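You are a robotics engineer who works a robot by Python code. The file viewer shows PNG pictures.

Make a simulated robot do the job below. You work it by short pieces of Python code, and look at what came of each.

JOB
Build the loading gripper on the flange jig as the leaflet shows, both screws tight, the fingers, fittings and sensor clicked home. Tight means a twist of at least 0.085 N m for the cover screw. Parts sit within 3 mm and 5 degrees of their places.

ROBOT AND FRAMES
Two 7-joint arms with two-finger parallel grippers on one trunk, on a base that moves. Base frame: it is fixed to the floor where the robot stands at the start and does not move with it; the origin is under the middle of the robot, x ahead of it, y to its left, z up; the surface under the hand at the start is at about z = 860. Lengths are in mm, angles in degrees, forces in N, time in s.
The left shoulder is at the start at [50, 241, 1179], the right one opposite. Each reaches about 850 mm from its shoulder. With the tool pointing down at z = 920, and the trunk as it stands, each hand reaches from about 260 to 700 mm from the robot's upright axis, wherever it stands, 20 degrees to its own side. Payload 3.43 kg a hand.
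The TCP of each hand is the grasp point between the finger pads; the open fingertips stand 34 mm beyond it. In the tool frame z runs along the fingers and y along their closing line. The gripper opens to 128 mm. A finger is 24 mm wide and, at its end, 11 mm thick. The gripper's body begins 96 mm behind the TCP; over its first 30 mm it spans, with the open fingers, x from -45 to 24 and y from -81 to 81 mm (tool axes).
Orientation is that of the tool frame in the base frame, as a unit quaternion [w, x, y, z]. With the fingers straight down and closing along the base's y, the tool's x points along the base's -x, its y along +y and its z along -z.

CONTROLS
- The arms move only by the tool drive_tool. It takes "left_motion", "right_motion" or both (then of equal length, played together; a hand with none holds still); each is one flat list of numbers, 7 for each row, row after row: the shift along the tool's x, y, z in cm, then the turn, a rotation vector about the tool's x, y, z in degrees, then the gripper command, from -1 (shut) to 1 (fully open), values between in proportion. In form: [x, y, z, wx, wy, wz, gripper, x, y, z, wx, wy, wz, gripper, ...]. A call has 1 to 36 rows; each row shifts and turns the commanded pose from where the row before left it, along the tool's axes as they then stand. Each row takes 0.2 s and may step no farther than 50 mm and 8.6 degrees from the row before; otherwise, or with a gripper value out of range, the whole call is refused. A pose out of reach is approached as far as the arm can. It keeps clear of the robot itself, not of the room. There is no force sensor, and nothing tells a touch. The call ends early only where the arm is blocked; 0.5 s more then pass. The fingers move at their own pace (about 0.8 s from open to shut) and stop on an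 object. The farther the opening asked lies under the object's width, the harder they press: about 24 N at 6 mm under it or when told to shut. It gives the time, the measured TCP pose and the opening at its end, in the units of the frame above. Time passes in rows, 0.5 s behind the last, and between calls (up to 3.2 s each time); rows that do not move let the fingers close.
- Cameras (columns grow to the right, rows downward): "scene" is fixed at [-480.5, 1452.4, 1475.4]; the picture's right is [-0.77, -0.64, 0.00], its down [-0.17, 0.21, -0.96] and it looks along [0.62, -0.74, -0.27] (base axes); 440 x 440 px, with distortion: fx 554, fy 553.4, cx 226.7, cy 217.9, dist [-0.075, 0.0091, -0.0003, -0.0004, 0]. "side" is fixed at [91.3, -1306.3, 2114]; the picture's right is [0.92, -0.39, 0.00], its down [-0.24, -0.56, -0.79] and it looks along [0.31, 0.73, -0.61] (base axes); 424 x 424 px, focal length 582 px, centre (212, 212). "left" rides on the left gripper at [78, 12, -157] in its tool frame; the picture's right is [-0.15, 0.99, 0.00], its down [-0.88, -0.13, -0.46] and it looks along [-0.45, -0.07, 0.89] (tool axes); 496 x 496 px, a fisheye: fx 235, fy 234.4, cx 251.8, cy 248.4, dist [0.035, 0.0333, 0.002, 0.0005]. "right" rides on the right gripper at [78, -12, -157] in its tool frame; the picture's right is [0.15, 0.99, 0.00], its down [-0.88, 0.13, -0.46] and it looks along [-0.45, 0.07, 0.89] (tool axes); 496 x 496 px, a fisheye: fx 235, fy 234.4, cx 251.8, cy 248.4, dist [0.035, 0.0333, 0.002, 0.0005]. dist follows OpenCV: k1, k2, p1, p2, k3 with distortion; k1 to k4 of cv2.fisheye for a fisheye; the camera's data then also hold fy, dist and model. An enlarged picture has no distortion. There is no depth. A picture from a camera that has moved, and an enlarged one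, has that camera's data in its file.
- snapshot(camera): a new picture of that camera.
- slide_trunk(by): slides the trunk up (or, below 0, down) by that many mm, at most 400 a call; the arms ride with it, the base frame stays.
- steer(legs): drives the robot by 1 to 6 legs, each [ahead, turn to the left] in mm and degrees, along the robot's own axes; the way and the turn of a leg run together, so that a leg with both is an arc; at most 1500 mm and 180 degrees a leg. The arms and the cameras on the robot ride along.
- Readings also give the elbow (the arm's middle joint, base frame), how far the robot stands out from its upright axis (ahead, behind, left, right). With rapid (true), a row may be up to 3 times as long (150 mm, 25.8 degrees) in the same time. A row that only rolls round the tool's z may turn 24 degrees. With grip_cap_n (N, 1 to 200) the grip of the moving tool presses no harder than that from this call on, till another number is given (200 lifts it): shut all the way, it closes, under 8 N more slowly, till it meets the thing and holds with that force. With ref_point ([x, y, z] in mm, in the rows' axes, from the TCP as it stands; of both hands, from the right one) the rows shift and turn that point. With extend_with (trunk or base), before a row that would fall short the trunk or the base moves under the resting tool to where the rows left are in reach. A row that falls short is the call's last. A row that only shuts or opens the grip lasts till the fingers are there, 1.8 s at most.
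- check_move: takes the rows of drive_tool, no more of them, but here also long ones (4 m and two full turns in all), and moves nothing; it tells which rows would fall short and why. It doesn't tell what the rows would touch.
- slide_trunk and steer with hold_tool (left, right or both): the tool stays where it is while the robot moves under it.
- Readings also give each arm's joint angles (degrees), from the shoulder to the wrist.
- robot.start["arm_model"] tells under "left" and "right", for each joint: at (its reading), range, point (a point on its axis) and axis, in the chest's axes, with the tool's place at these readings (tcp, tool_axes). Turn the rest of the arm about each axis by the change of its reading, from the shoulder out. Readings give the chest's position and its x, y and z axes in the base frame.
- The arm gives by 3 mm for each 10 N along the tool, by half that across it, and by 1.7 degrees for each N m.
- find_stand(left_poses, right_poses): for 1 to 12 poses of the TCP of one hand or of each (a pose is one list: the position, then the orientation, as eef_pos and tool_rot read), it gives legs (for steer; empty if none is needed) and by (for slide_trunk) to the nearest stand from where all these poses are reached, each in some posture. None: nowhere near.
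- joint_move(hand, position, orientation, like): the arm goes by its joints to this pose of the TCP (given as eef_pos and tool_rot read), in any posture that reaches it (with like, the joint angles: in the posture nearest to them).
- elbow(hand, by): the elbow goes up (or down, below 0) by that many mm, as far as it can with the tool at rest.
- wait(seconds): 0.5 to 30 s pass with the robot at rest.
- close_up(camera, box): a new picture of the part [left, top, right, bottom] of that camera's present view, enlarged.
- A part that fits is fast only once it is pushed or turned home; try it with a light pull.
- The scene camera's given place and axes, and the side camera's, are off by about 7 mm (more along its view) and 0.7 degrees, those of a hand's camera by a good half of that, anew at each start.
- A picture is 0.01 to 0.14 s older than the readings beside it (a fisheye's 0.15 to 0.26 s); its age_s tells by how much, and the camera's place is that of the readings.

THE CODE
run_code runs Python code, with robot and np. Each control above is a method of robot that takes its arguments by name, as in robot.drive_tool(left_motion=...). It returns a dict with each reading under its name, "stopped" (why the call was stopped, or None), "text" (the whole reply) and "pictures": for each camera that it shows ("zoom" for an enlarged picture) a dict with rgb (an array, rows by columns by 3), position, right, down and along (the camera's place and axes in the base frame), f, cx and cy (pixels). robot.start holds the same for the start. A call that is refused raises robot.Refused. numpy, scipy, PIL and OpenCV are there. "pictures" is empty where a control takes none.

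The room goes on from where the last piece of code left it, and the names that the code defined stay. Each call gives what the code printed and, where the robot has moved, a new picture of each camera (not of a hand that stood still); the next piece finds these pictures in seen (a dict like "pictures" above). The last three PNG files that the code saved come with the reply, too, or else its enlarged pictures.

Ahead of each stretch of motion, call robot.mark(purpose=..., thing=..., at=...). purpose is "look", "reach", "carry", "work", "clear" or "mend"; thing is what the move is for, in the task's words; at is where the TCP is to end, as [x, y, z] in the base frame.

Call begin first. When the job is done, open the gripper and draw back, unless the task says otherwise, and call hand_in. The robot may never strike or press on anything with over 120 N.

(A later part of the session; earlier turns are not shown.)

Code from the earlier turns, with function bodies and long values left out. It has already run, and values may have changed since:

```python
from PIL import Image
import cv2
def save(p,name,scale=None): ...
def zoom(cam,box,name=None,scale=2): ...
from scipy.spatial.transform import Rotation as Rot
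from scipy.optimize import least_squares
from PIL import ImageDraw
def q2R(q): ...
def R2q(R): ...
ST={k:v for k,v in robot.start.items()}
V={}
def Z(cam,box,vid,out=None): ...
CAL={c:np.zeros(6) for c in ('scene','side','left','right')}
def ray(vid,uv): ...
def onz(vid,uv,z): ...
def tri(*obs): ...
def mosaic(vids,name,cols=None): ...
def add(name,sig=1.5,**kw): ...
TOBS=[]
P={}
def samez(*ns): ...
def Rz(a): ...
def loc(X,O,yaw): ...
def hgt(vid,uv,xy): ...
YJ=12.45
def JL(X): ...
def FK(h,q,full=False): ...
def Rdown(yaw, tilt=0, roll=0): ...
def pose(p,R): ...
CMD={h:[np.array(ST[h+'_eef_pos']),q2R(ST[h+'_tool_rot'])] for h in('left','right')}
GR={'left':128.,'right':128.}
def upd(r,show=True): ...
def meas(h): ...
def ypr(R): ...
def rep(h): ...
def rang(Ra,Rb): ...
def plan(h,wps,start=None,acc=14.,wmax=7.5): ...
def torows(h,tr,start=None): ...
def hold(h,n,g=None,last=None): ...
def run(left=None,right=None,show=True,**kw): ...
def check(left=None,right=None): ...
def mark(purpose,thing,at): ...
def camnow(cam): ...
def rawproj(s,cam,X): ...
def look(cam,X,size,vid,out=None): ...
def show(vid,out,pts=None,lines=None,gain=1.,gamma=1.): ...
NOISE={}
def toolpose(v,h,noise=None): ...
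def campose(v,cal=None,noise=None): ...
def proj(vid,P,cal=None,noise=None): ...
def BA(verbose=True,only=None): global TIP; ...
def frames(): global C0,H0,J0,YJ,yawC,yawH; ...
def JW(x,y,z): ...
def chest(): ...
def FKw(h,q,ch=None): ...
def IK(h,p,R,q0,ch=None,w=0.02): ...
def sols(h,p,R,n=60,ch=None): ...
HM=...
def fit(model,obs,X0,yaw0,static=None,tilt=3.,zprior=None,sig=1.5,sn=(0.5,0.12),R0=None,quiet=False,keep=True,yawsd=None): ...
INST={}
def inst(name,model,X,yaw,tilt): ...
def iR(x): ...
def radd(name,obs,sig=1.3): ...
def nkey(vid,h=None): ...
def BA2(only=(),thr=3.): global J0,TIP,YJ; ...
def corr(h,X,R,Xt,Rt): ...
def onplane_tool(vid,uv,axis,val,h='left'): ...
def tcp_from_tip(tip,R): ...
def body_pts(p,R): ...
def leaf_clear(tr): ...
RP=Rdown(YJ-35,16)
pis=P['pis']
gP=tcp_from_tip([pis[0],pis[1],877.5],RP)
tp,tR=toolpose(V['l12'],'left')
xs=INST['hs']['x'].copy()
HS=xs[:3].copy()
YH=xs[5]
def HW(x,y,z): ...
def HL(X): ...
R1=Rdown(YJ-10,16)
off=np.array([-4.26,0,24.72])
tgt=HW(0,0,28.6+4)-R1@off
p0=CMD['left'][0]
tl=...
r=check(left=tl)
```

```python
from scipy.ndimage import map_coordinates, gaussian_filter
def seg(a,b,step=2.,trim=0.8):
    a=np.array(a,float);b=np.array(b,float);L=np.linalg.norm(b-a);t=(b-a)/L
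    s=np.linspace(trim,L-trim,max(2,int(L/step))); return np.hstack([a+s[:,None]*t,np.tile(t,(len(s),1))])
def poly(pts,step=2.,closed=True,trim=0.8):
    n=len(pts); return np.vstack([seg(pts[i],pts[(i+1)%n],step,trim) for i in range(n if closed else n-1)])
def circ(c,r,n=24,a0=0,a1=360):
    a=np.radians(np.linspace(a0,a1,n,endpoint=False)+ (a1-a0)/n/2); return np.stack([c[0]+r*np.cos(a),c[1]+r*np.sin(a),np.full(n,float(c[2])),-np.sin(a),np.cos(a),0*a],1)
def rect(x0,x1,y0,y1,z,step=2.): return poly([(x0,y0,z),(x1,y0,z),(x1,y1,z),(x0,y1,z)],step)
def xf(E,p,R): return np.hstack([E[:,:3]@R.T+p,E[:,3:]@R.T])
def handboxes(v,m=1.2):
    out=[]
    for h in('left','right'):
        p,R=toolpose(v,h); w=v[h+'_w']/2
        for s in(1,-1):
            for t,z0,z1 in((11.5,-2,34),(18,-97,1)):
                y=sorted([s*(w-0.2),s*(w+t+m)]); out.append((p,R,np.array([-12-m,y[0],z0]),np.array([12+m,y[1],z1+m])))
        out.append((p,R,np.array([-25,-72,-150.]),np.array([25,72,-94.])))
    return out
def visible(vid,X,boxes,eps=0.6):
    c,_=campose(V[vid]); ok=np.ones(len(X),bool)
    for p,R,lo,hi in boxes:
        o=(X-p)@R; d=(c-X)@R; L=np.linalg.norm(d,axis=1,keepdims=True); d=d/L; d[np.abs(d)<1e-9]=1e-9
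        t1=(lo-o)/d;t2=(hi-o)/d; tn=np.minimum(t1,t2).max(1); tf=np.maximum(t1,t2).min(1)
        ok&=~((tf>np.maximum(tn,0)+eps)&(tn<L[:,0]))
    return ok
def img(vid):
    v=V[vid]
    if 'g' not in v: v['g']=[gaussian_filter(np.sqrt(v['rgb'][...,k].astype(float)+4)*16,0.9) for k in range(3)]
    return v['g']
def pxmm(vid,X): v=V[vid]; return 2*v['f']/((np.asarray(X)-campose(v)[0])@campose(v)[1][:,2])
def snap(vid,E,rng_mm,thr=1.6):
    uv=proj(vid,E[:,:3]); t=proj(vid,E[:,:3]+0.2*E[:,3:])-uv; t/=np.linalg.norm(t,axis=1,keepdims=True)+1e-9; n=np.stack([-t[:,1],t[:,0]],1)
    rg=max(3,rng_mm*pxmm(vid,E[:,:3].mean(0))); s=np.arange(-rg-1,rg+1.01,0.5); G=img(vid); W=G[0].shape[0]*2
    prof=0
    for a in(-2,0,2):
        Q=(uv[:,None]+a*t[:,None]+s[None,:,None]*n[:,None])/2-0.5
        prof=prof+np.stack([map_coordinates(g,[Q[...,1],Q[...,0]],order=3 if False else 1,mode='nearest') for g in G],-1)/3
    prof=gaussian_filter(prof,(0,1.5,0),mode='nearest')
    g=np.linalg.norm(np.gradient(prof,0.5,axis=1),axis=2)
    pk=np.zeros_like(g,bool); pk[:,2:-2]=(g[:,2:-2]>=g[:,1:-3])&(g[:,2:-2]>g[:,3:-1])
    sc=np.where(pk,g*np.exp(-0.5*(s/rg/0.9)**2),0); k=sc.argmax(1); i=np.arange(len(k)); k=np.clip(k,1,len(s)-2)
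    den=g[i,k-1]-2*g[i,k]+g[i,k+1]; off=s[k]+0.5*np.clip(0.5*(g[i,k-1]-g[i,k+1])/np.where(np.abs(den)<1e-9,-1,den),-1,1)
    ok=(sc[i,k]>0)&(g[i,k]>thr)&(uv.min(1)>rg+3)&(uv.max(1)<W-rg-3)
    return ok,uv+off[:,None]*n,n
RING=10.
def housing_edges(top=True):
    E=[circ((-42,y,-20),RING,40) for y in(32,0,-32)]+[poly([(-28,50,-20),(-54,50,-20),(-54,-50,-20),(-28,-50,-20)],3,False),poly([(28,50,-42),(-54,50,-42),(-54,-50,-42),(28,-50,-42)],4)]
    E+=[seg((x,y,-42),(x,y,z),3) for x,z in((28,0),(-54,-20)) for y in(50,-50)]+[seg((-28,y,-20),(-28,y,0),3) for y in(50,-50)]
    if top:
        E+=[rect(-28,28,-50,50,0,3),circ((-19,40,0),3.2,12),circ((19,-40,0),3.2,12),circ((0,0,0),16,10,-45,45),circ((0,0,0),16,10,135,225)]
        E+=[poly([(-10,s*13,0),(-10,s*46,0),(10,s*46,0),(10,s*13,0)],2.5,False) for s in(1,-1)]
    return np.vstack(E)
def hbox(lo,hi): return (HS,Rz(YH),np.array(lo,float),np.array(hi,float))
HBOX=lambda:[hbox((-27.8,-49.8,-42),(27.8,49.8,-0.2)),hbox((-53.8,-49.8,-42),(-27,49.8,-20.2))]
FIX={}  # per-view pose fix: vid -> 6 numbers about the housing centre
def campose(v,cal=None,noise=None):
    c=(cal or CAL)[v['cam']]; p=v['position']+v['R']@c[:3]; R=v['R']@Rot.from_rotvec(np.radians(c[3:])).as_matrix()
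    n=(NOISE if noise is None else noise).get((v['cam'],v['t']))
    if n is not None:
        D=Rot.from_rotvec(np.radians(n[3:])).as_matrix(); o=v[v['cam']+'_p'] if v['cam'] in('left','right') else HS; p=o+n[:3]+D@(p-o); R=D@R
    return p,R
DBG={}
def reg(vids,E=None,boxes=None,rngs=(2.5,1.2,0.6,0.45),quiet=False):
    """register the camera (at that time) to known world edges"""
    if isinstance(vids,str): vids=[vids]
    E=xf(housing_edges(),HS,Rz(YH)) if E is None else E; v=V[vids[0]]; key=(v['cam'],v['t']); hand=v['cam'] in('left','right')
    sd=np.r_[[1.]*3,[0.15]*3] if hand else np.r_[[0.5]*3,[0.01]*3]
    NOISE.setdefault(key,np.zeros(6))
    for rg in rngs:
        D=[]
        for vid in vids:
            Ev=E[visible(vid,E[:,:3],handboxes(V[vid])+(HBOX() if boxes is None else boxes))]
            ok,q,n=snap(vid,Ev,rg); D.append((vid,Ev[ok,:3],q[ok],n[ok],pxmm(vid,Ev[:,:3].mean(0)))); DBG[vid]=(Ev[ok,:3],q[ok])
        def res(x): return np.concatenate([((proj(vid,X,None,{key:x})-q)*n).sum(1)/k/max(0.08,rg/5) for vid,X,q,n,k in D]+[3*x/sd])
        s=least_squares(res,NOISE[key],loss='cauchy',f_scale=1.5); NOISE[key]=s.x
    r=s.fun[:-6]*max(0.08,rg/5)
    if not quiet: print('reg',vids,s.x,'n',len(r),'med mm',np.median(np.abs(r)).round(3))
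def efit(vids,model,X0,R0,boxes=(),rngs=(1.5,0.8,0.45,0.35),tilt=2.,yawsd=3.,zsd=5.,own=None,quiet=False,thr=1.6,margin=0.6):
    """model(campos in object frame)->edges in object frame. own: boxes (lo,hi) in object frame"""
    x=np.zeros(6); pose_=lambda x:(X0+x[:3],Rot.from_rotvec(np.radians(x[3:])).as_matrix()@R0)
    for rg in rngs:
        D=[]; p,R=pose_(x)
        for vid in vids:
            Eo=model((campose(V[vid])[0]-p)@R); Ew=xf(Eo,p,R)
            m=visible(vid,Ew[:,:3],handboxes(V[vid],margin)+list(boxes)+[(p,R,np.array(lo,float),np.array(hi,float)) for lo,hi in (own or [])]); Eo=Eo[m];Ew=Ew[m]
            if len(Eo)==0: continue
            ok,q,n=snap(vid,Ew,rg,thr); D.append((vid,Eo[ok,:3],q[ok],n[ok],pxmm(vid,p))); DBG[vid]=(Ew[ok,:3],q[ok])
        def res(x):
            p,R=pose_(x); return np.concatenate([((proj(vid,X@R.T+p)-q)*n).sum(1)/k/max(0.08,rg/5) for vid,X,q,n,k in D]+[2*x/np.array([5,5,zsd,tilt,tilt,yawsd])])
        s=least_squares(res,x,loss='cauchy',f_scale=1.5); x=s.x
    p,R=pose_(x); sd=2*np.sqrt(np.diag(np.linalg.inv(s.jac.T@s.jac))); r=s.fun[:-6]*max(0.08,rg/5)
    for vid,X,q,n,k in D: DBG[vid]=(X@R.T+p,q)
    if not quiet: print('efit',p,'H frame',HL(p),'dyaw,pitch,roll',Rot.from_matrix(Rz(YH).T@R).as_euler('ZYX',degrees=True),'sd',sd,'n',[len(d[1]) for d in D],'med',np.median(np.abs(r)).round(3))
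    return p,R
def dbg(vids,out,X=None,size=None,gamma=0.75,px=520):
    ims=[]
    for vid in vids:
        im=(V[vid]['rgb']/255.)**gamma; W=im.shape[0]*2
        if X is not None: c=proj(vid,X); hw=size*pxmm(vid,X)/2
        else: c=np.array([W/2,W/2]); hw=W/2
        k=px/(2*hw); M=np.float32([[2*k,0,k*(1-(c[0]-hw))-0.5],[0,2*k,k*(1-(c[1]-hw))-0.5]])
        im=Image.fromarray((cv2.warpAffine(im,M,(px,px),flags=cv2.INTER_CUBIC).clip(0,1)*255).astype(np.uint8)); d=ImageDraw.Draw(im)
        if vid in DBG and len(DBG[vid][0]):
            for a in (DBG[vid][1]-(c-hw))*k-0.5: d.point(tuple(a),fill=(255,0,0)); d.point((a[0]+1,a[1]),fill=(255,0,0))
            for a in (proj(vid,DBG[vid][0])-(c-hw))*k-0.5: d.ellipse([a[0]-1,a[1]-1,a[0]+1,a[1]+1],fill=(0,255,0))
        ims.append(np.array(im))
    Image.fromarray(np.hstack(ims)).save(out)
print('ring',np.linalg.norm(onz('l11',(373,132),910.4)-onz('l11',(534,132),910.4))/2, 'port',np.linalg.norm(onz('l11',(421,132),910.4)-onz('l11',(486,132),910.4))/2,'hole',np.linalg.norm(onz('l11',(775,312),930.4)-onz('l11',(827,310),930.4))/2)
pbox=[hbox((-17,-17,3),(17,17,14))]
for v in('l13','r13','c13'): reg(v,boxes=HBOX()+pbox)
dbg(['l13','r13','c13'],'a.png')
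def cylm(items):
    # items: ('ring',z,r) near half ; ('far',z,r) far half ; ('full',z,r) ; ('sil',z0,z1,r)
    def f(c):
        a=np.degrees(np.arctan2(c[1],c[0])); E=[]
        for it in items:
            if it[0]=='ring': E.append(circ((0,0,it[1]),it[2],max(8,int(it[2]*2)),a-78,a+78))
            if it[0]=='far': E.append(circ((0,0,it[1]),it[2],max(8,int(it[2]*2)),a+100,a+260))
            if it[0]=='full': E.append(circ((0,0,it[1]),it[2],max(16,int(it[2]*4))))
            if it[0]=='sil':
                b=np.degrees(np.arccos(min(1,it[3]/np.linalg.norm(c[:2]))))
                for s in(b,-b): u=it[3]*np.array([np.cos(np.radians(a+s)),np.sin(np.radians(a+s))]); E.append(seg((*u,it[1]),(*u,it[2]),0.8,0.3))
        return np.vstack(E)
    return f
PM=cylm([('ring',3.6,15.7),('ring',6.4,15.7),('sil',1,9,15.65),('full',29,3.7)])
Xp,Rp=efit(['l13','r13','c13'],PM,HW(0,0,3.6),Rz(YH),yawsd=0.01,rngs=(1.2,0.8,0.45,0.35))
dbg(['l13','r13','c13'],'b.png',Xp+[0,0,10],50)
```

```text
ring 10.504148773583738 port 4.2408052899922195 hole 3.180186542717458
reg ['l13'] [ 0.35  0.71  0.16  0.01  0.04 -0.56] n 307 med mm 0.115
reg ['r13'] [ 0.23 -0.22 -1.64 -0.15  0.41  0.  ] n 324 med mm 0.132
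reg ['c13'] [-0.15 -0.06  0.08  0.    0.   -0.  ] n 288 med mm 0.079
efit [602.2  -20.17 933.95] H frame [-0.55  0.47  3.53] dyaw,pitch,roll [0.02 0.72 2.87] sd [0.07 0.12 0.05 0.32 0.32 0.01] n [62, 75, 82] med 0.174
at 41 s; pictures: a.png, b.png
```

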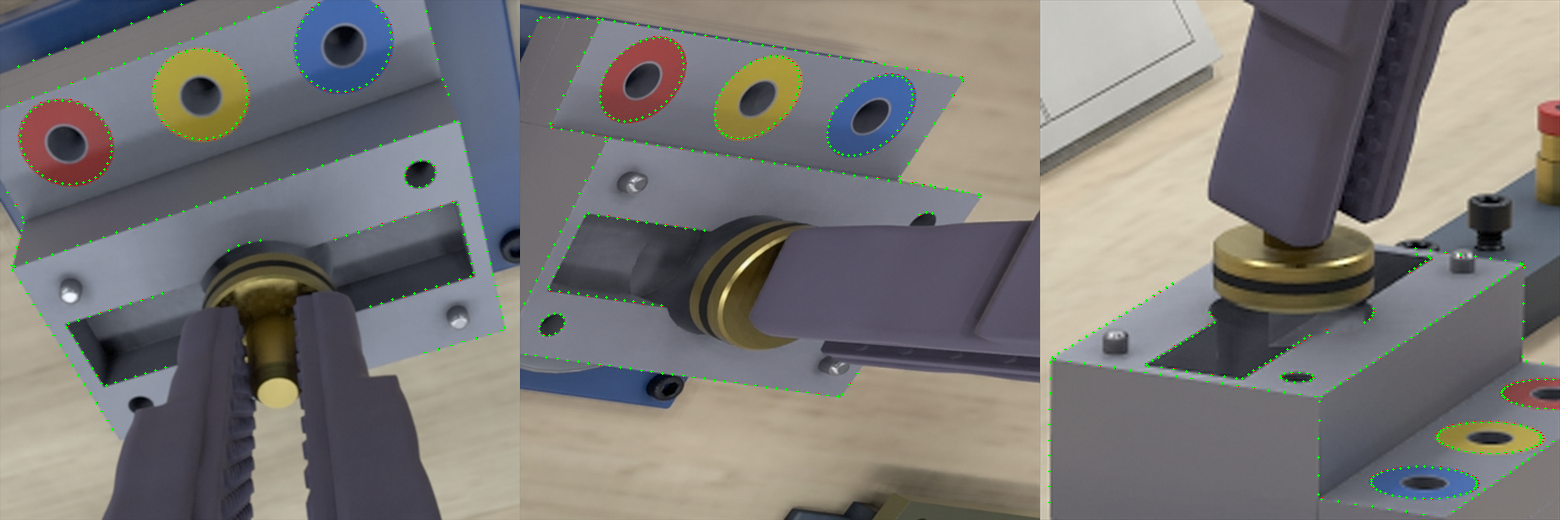

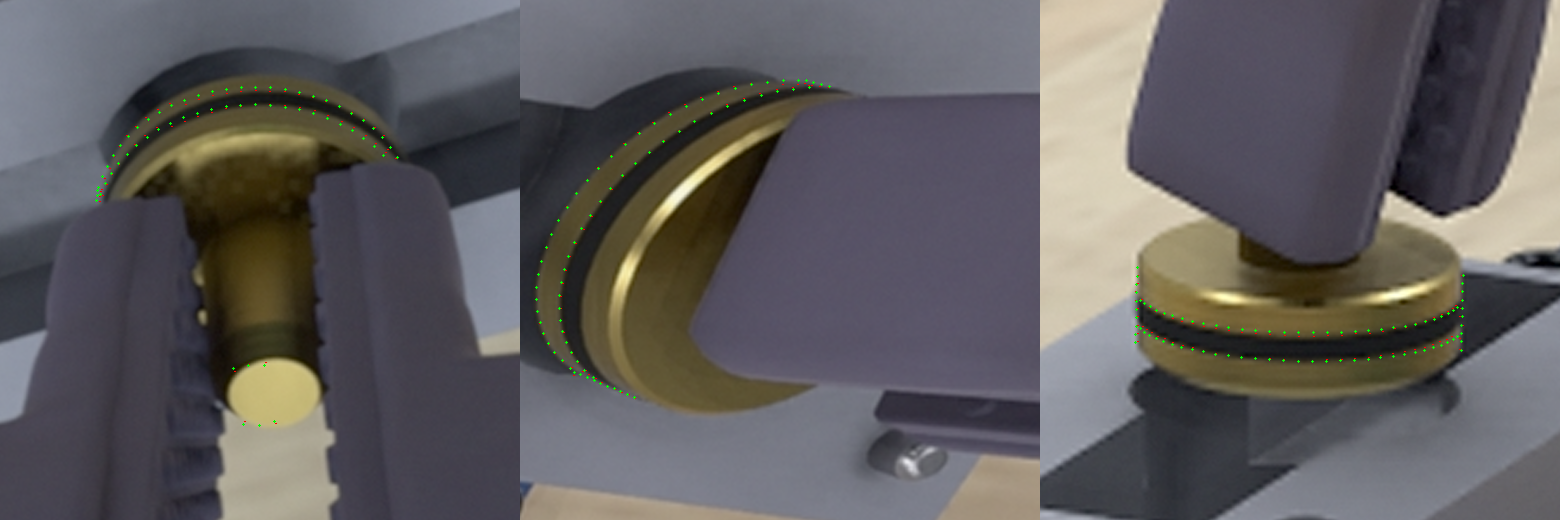

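```python
RING=10.5
for v in('l13','r13','c13'): NOISE.pop(nkey(v),None); reg(v,boxes=HBOX()+pbox)
top,e=tri(('l13',(530,749)),('c13',(430,222))); print(HL(top),e)
for dz in(27.6,28.6,29.6,30.6): print(dz,HL(onz('l13',(530,749),HS[2]+4+dz)))
PM=cylm([('ring',3.5,15.7),('ring',6.0,15.7),('ring',0.3,15.3),('sil',1,9,15.65),('full',28.6,3.7)])
for d in([0,0,4.2],[-0.5,0.8,4.2],[-0.5,0,4.8]):
    Xp,Rp=efit(['l13','r13','c13'],PM,HW(*d),Rz(YH),yawsd=0.01,tilt=0.7,rngs=(0.9,0.6,0.45,0.35))
dbg(['l13','r13','c13'],'b.png',Xp+[0,0,10],50)
```

```text
reg ['l13'] [ 0.26  0.7   0.29  0.02  0.01 -0.56] n 307 med mm 0.071
reg ['r13'] [ 0.18 -0.5  -1.09 -0.17  0.3   0.02] n 325 med mm 0.084
reg ['c13'] [-0.15  0.01  0.06  0.   -0.    0.  ] n 288 med mm 0.059
[-1.57  1.61 36.  ] [1.06, 1.06]
27.6 [ 0.74  0.57 31.6 ]
28.6 [-0.1  0.8 32.6]
29.6 [-0.93  1.04 33.6 ]
30.6 [-1.77  1.27 34.6 ]
efit [602.32 -20.08 935.28] H frame [-0.41  0.53  4.86] dyaw,pitch,roll [ 0.   -0.27 -1.57] sd [0.06 0.07 0.03 0.2  0.23 0.01] n [97, 102, 112] med 0.1
efit [602.32 -20.08 935.28] H frame [-0.41  0.53  4.86] dyaw,pitch,roll [ 0.   -0.27 -1.57] sd [0.06 0.07 0.03 0.2  0.23 0.01] n [97, 102, 112] med 0.1
efit [602.32 -20.08 935.28] H frame [-0.41  0.53  4.86] dyaw,pitch,roll [ 0.   -0.27 -1.58] sd [0.06 0.07 0.03 0.2  0.23 0.01] n [97, 102, 112] med 0.099
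at 41 s; pictures: b.png
```

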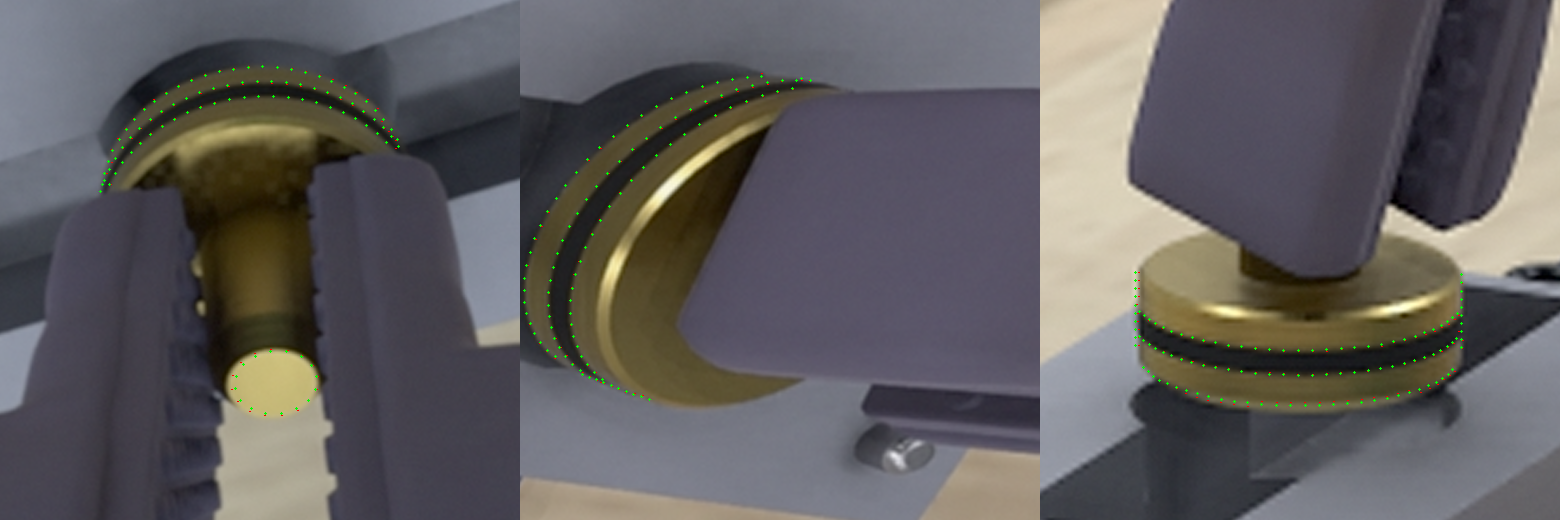

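```python
def hshift(dx,dy,dz): return Rz(YH)@np.array([dx,dy,dz],float)
p=CMD['left'][0]+hshift(0.41,-0.53,-2.5)
run(left=plan('left',[dict(p=p,v=2,r=0),dict(p=p+[0,0,-6],v=2)]))
look('left',HW(-8,0,0),110,'l14'); look('right',HW(0,0,5),100,'r14'); look('scene',HW(0,0,10),100,'c14')
for v in('l14','r14','c14'): reg(v,boxes=HBOX()+pbox); DBG.pop(v)
dbg(['l14','r14','c14'],'a.png',HW(0,0,5),60)
```

```text
left t 42.7 p [592.  -20.9 977.9] ypr [ 2.43 15.87  0.01] w 10.8 meas-cmd [-0.45  0.49  0.79] [0.   0.13 0.1 ] q [88.2, 20.8, -84.3, 113.8, 74.8, -98.5, 100.9]
reg ['l14'] [-0.45 -1.56 -0.46 -0.01  0.02 -0.08] n 313 med mm 0.061
reg ['r14'] [ 0.9   0.2  -0.5  -0.13  0.16  0.  ] n 311 med mm 0.081
reg ['c14'] [-0.13 -0.01  0.04  0.   -0.    0.  ] n 290 med mm 0.055
at 43 s; pictures: scene, left, side, a.png
```

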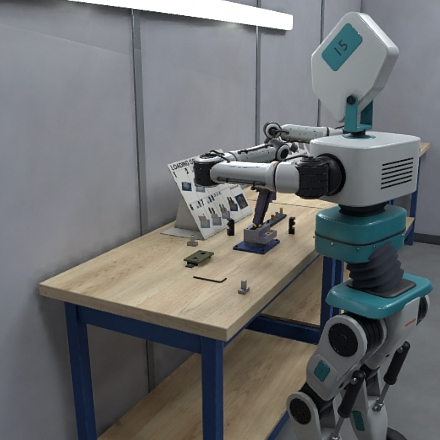

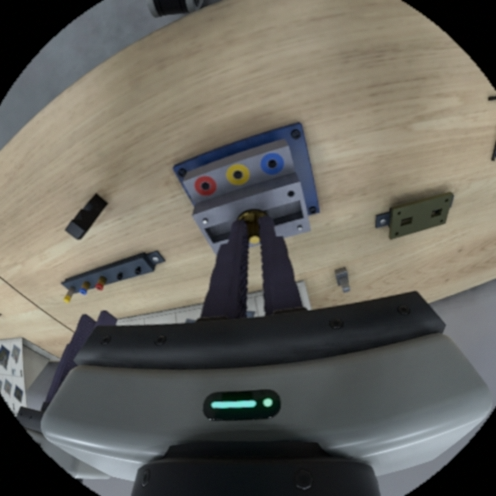

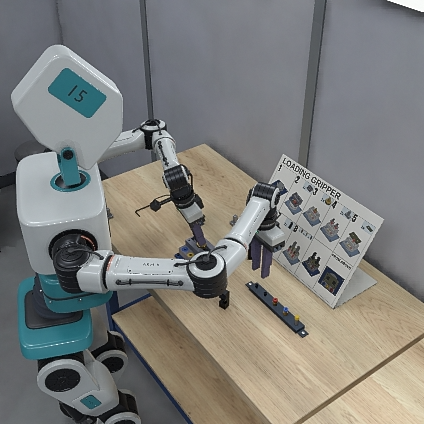

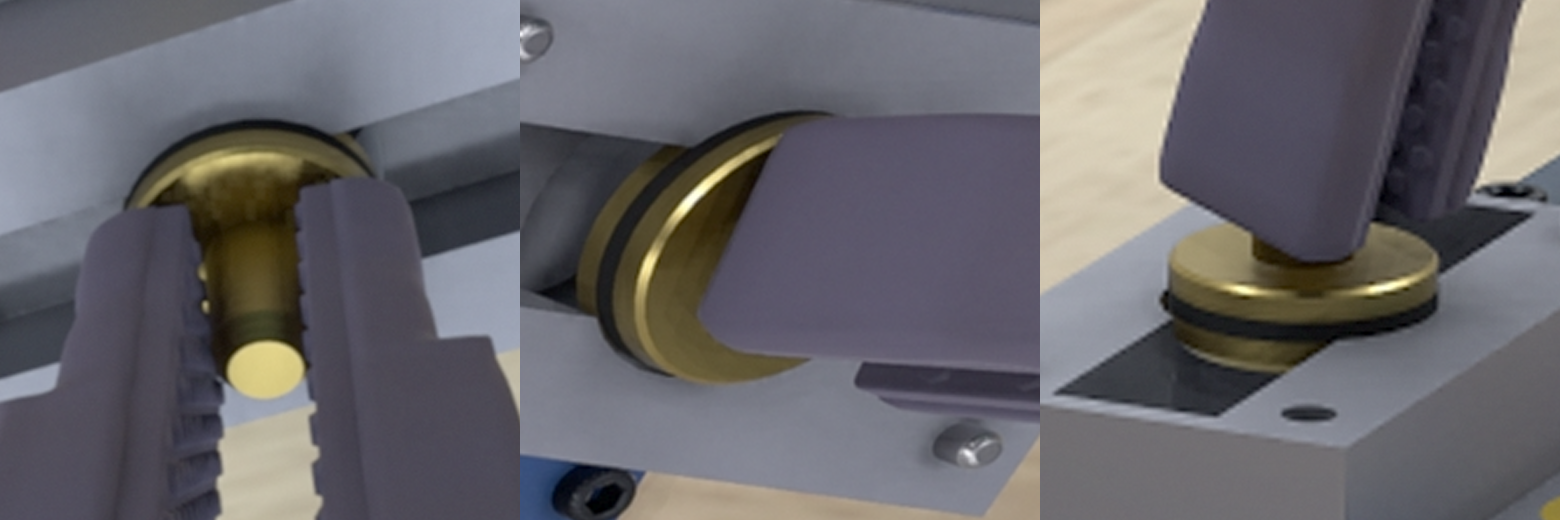

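```python
p=CMD['left'][0]+[0,0,-9.7]
run(left=plan('left',[dict(p=p,v=4)]))
mark('clear','piston',p); run(left=hold('left',1,g=32))
look('left',HW(-8,0,0),110,'l15'); look('right',HW(0,0,5),100,'r15'); look('scene',HW(0,0,10),100,'c15')
for v in('l15','r15','c15'): reg(v,boxes=HBOX()); DBG.pop(v)
dbg(['l15','r15','c15'],'a.png',HW(0,0,0),60)
c=[tri(('l12j',a),('c12j',b))[0] for a,b in [((455,311),(549,552)),((384,509),(622,503)),((839,600),(286,517)),((755,760),(360,467))]]
print(np.array(c)); c=np.array(c); print(np.linalg.norm(c[0]-c[1]),np.linalg.norm(c[2]-c[3]),np.linalg.norm(c[0]-c[2]),np.linalg.norm(c[1]-c[3]))
d=c[2]+c[3]-c[0]-c[1]; y2=np.degrees(np.arctan2(d[1],d[0])); j2=c.mean(0); print(j2,y2)
for a,b in [((570,452),(476,531)),((704,548),(384,523)),((444,519),(474,339)),((598,621),(382,330)),((399,637),(518,311)),((514,291),(549,639)),((873,570),(286,603))]:
    X,e=tri(('l12j',a),('c12j',b)); print(loc(X,j2*[1,1,0],y2),e)
print(loc(P['j2top'],j2*[1,1,0],y2))
```

```text
left t 43.6 p [592.5 -21.3 968.8] ypr [ 2.43 15.87  0.01] w 10.8 meas-cmd [0.05 0.09 1.39] [0.   0.13 0.1 ] q [87.2, 20.8, -85.2, 113.8, 73.5, -97.8, 101.0]
left t 44.4 p [592.4 -21.2 969.1] ypr [ 2.43 15.98  0.01] w 32.0 meas-cmd [-0.05  0.19  1.69] [0.01 0.02 0.1 ] q [87.2, 20.9, -85.2, 113.9, 73.5, -97.8, 101.0]
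reg ['l15'] [-0.08 -0.08 -0.22  0.05  0.03 -0.18] n 313 med mm 0.064
reg ['r15'] [ 0.65  0.27 -0.32 -0.14  0.13 -0.02] n 304 med mm 0.084
reg ['c15'] [-0.12 -0.    0.05  0.   -0.   -0.  ] n 280 med mm 0.06
[[762.91 119.78 870.04]
 [768.57 100.88 870.03]
 [795.18 129.44 870.13]
 [800.85 110.84 870.31]]
19.726484658934332 19.4454119420859 33.68677291635173 33.791654632368505
[781.88 115.24 870.13] 16.904628224761353
[ -5.86   5.83 870.14] [0.13, 0.13]
[  5.88   5.81 869.68] [0.22, 0.22]
[ -5.84   5.7  893.29] [0.05, 0.05]
[  5.7    5.97 893.13] [0.06, 0.06]
[ -5.95  -5.77 893.31] [0.06, 0.06]
[-16.74  10.1  859.56] [0.18, 0.18]
[ 17.02   9.8  859.65] [0.01, 0.01]
[  0.36  -0.74 894.93]
at 44 s; pictures: scene, left, side, a.png
```

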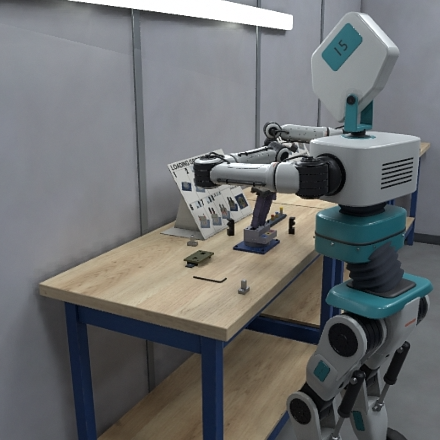

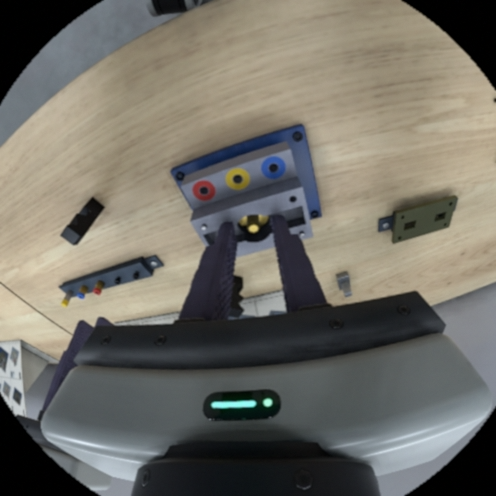

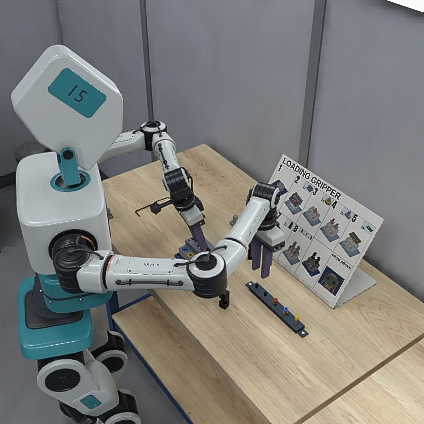

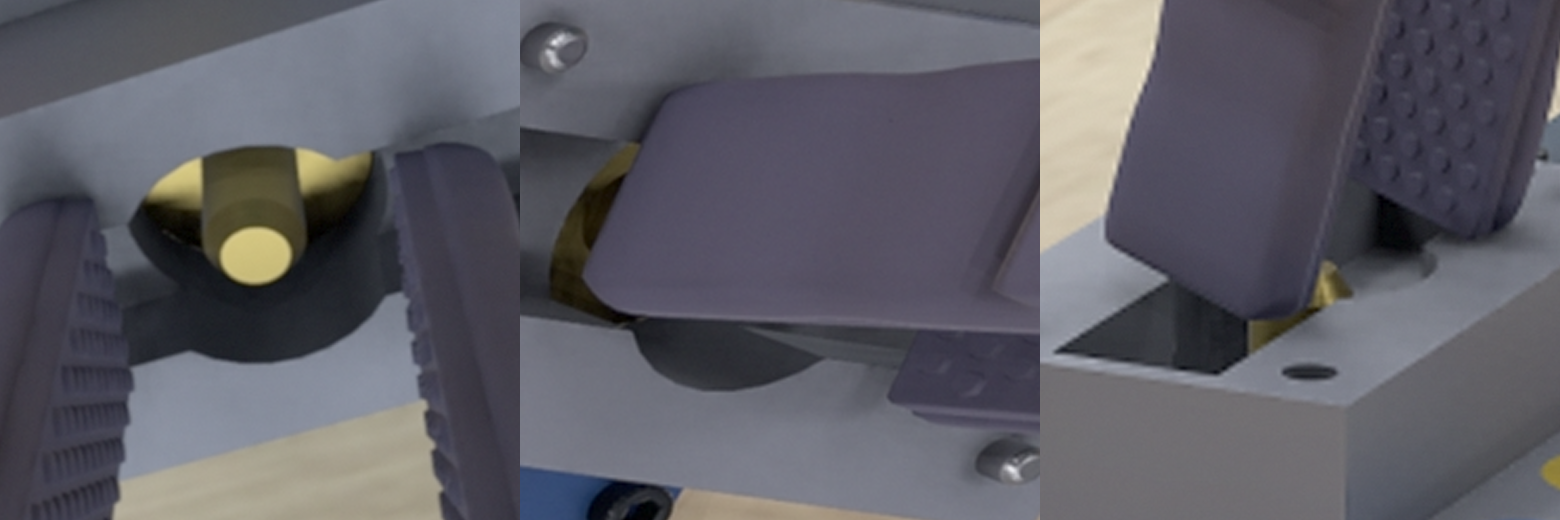

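```python
ZT=859.5
R2=Rdown(y2); gJ=tcp_from_tip([j2[0],j2[1],878],R2); p0=CMD['left'][0]
tl=plan('left',[dict(p=p0+[0,0,22],v=15,r=12),dict(p=gJ+[-15,0,62],R=Rdown(y2,2),r=35),dict(p=gJ+[0,0,28],R=R2,v=25,r=10),dict(p=gJ,v=12)])
print(leaf_clear(tl)); r=check(left=tl)
if 'every row' in r['text'] and leaf_clear(tl)>12:
    mark('reach','jaw',gJ); run(left=tl)
    look('left',[j2[0],j2[1],880],70,'l16','a.png'); look('right',HW(0,0,0),110,'r16','b.png'); look('scene',HW(0,0,10),100,'c16','c.png')
```

```text
29.2
13 rows: every row is in reach
left t 47.4 p [780.7 116.  911.9] ypr [16.8   0.06 -0.36] w 31.9 meas-cmd [-1.18  0.76 -0.1 ] [-0.32 -0.16 -0.11] q [82.3, 27.6, -82.7, 64.7, 82.2, -90.2, 60.8]
at 47 s; pictures: scene, left, side, a.png, b.png, c.png
```

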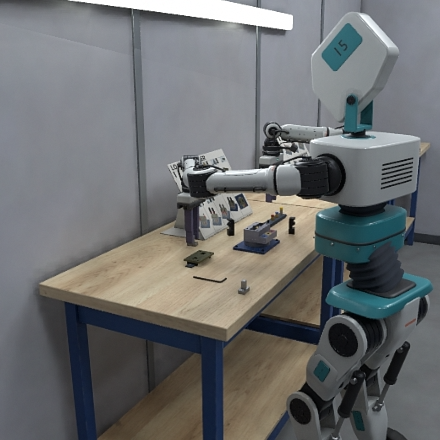

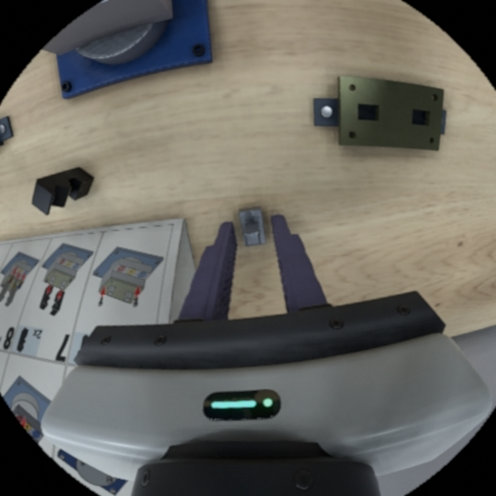

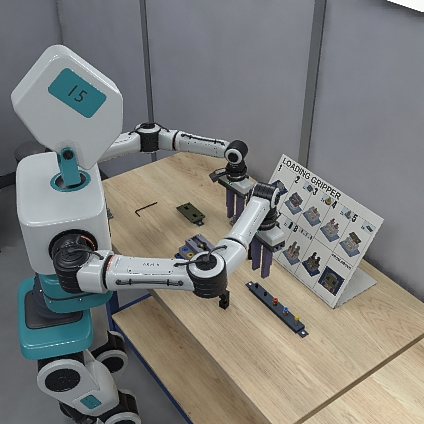

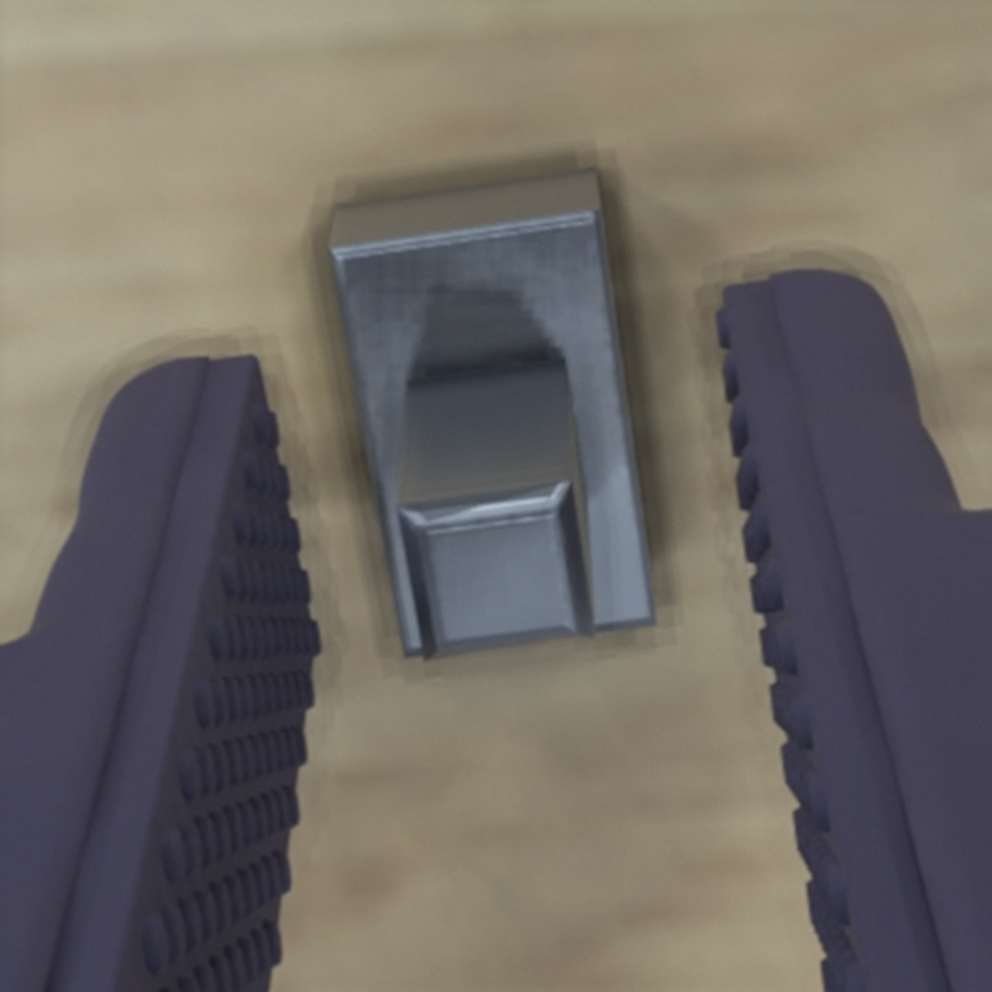

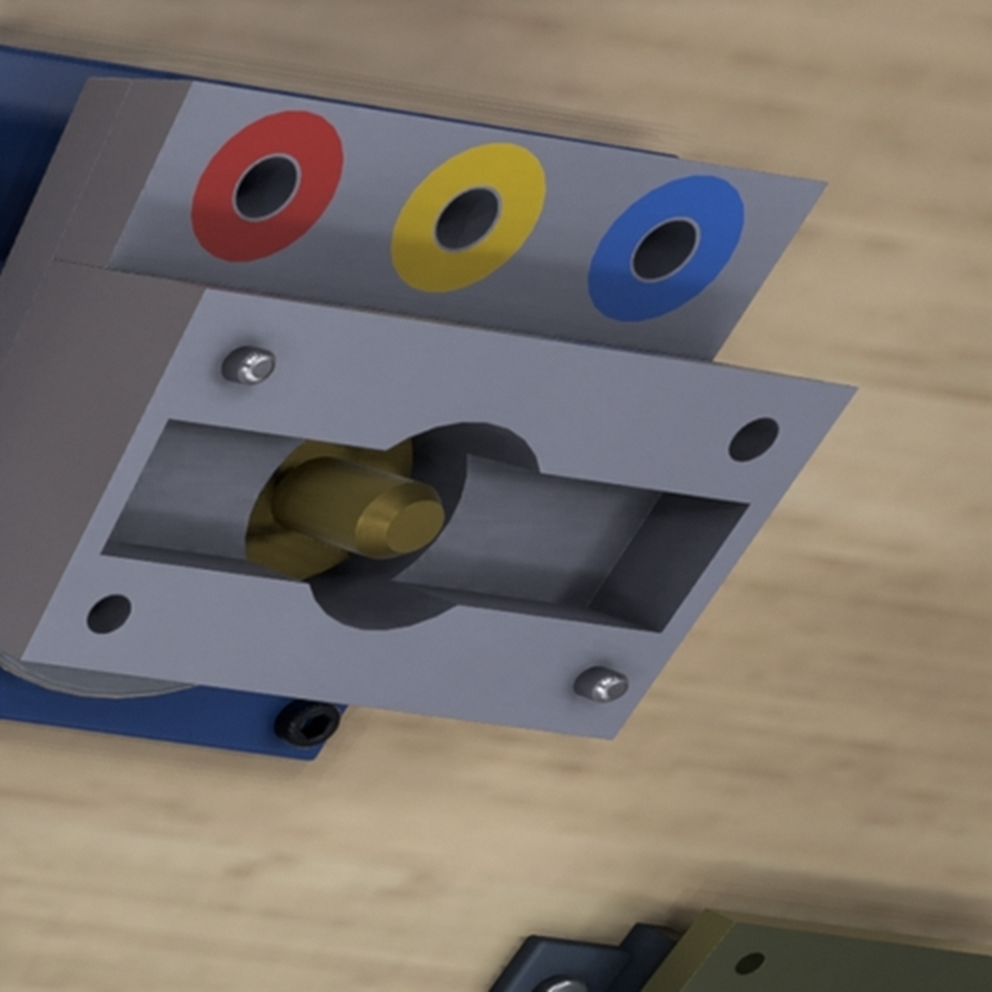

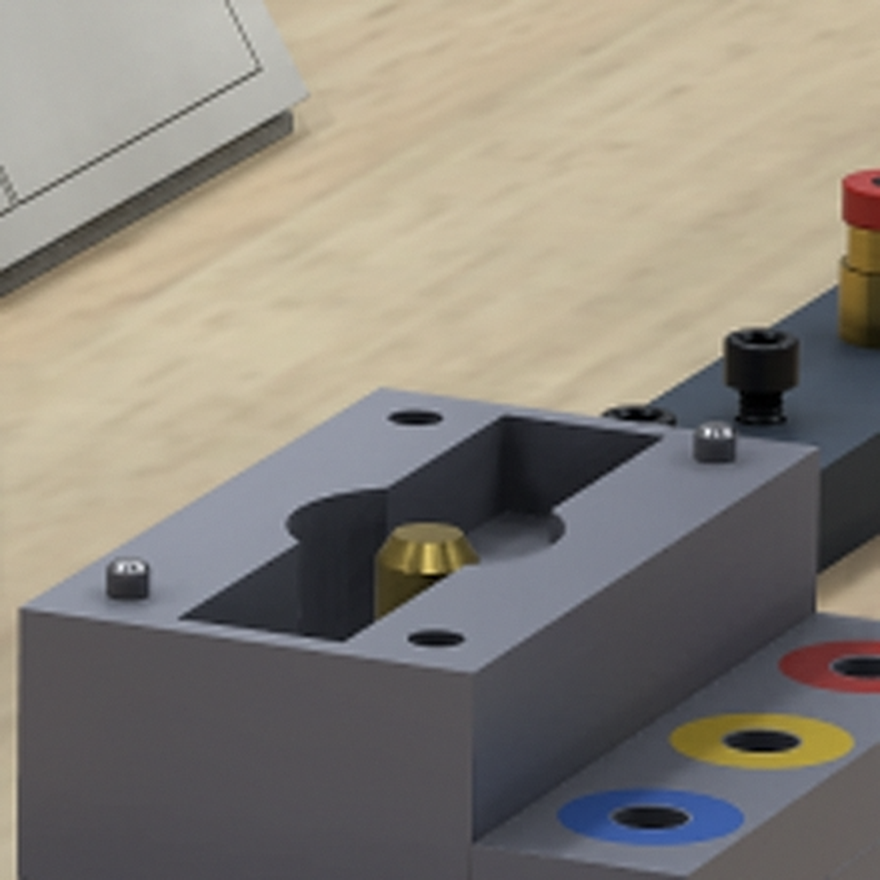

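```python
reg('r16');reg('c16')
print('rod top',HL(tri(('r16',(417,526)),('c16',(425,531)))[0]),'slot floor',HL(hgt('r16',(587,608),HW(10,46,0))),'pin top',HL(tri(('r16',(613,686)),('c16',(128,564)))[0]))
tp,tR=toolpose(V['l16'],'left'); cs=np.array([(onz('l16',uv,870.1)-tp)@tR for uv in[(330,251),(603,211),(655,624),(404,658)]]); print(cs,cs.mean(0))
print([np.linalg.norm(cs[i]-cs[(i+1)%4]) for i in range(4)])
offJ=np.array([cs.mean(0)[0],0,912-ZT])  # jaw's bottom centre in the tool frame
mark('reach','jaw',CMD['left'][0]); run(left=hold('left',1,g=0))
R3=Rdown(YH-90); tgt=HW(0,-26,4)-R3@offJ; p0=CMD['left'][0]
tl=plan('left',[dict(p=p0+[0,0,10],v=8,r=4),dict(p=p0+[-25,0,70],R=Rdown(y2-12),v=28,r=30),dict(p=tgt+[25,25,32],R=Rdown(YH-72),v=38,r=25),dict(p=tgt+[0,0,14],R=R3,v=30,r=8),dict(p=tgt,v=7)],acc=10)
print(leaf_clear(tl)); r=check(left=tl)
if 'every row' in r['text'] and 8<ST['left_grip_width']<14 and leaf_clear(tl)>12:
    mark('carry','jaw',tgt); run(left=tl)
    look('left',HW(0,-5,0),120,'l17','a.png'); look('right',HW(0,-5,5),110,'r17','b.png'); look('scene',HW(0,0,10),100,'c17','c.png')
```

```text
reg ['r16'] [ 0.76 -0.09 -0.42 -0.1   0.13 -0.04] n 413 med mm 0.08
reg ['c16'] [-0.19  0.08  0.09 -0.   -0.   -0.  ] n 360 med mm 0.06
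rod top [ 0.01 -0.2  -0.78] slot floor [ 10.23  45.96 -11.72] pin top [18.83 40.    3.52]
[[ 16.06 -10.85  41.85]
 [ 16.07   9.17  41.73]
 [-17.43   8.73  41.77]
 [-17.45 -11.02  41.89]] [-0.69 -0.99 41.81]
[np.float64(20.022319885185585), np.float64(33.50820557766433), np.float64(19.75219953041249), np.float64(33.51697266662112)]
left t 48.2 p [780.6 115.9 911.6] ypr [16.8   0.06 -0.36] w 11.5 meas-cmd [-1.28  0.66 -0.4 ] [-0.32 -0.16 -0.11] q [82.2, 27.7, -82.7, 64.7, 82.2, -90.2, 60.8]
30.2
20 rows: every row is in reach
left t 52.8 p [608.1 -44.8 984.8] ypr [-77.66  -0.16   0.02] w 11.5 meas-cmd [-0.18  0.44 -2.12] [ 0.16  0.02 -0.08] q [86.3, 16.1, -80.0, 94.6, 87.1, -99.4, 7.7]
at 53 s; pictures: scene, left, side, a.png, b.png, c.png
```

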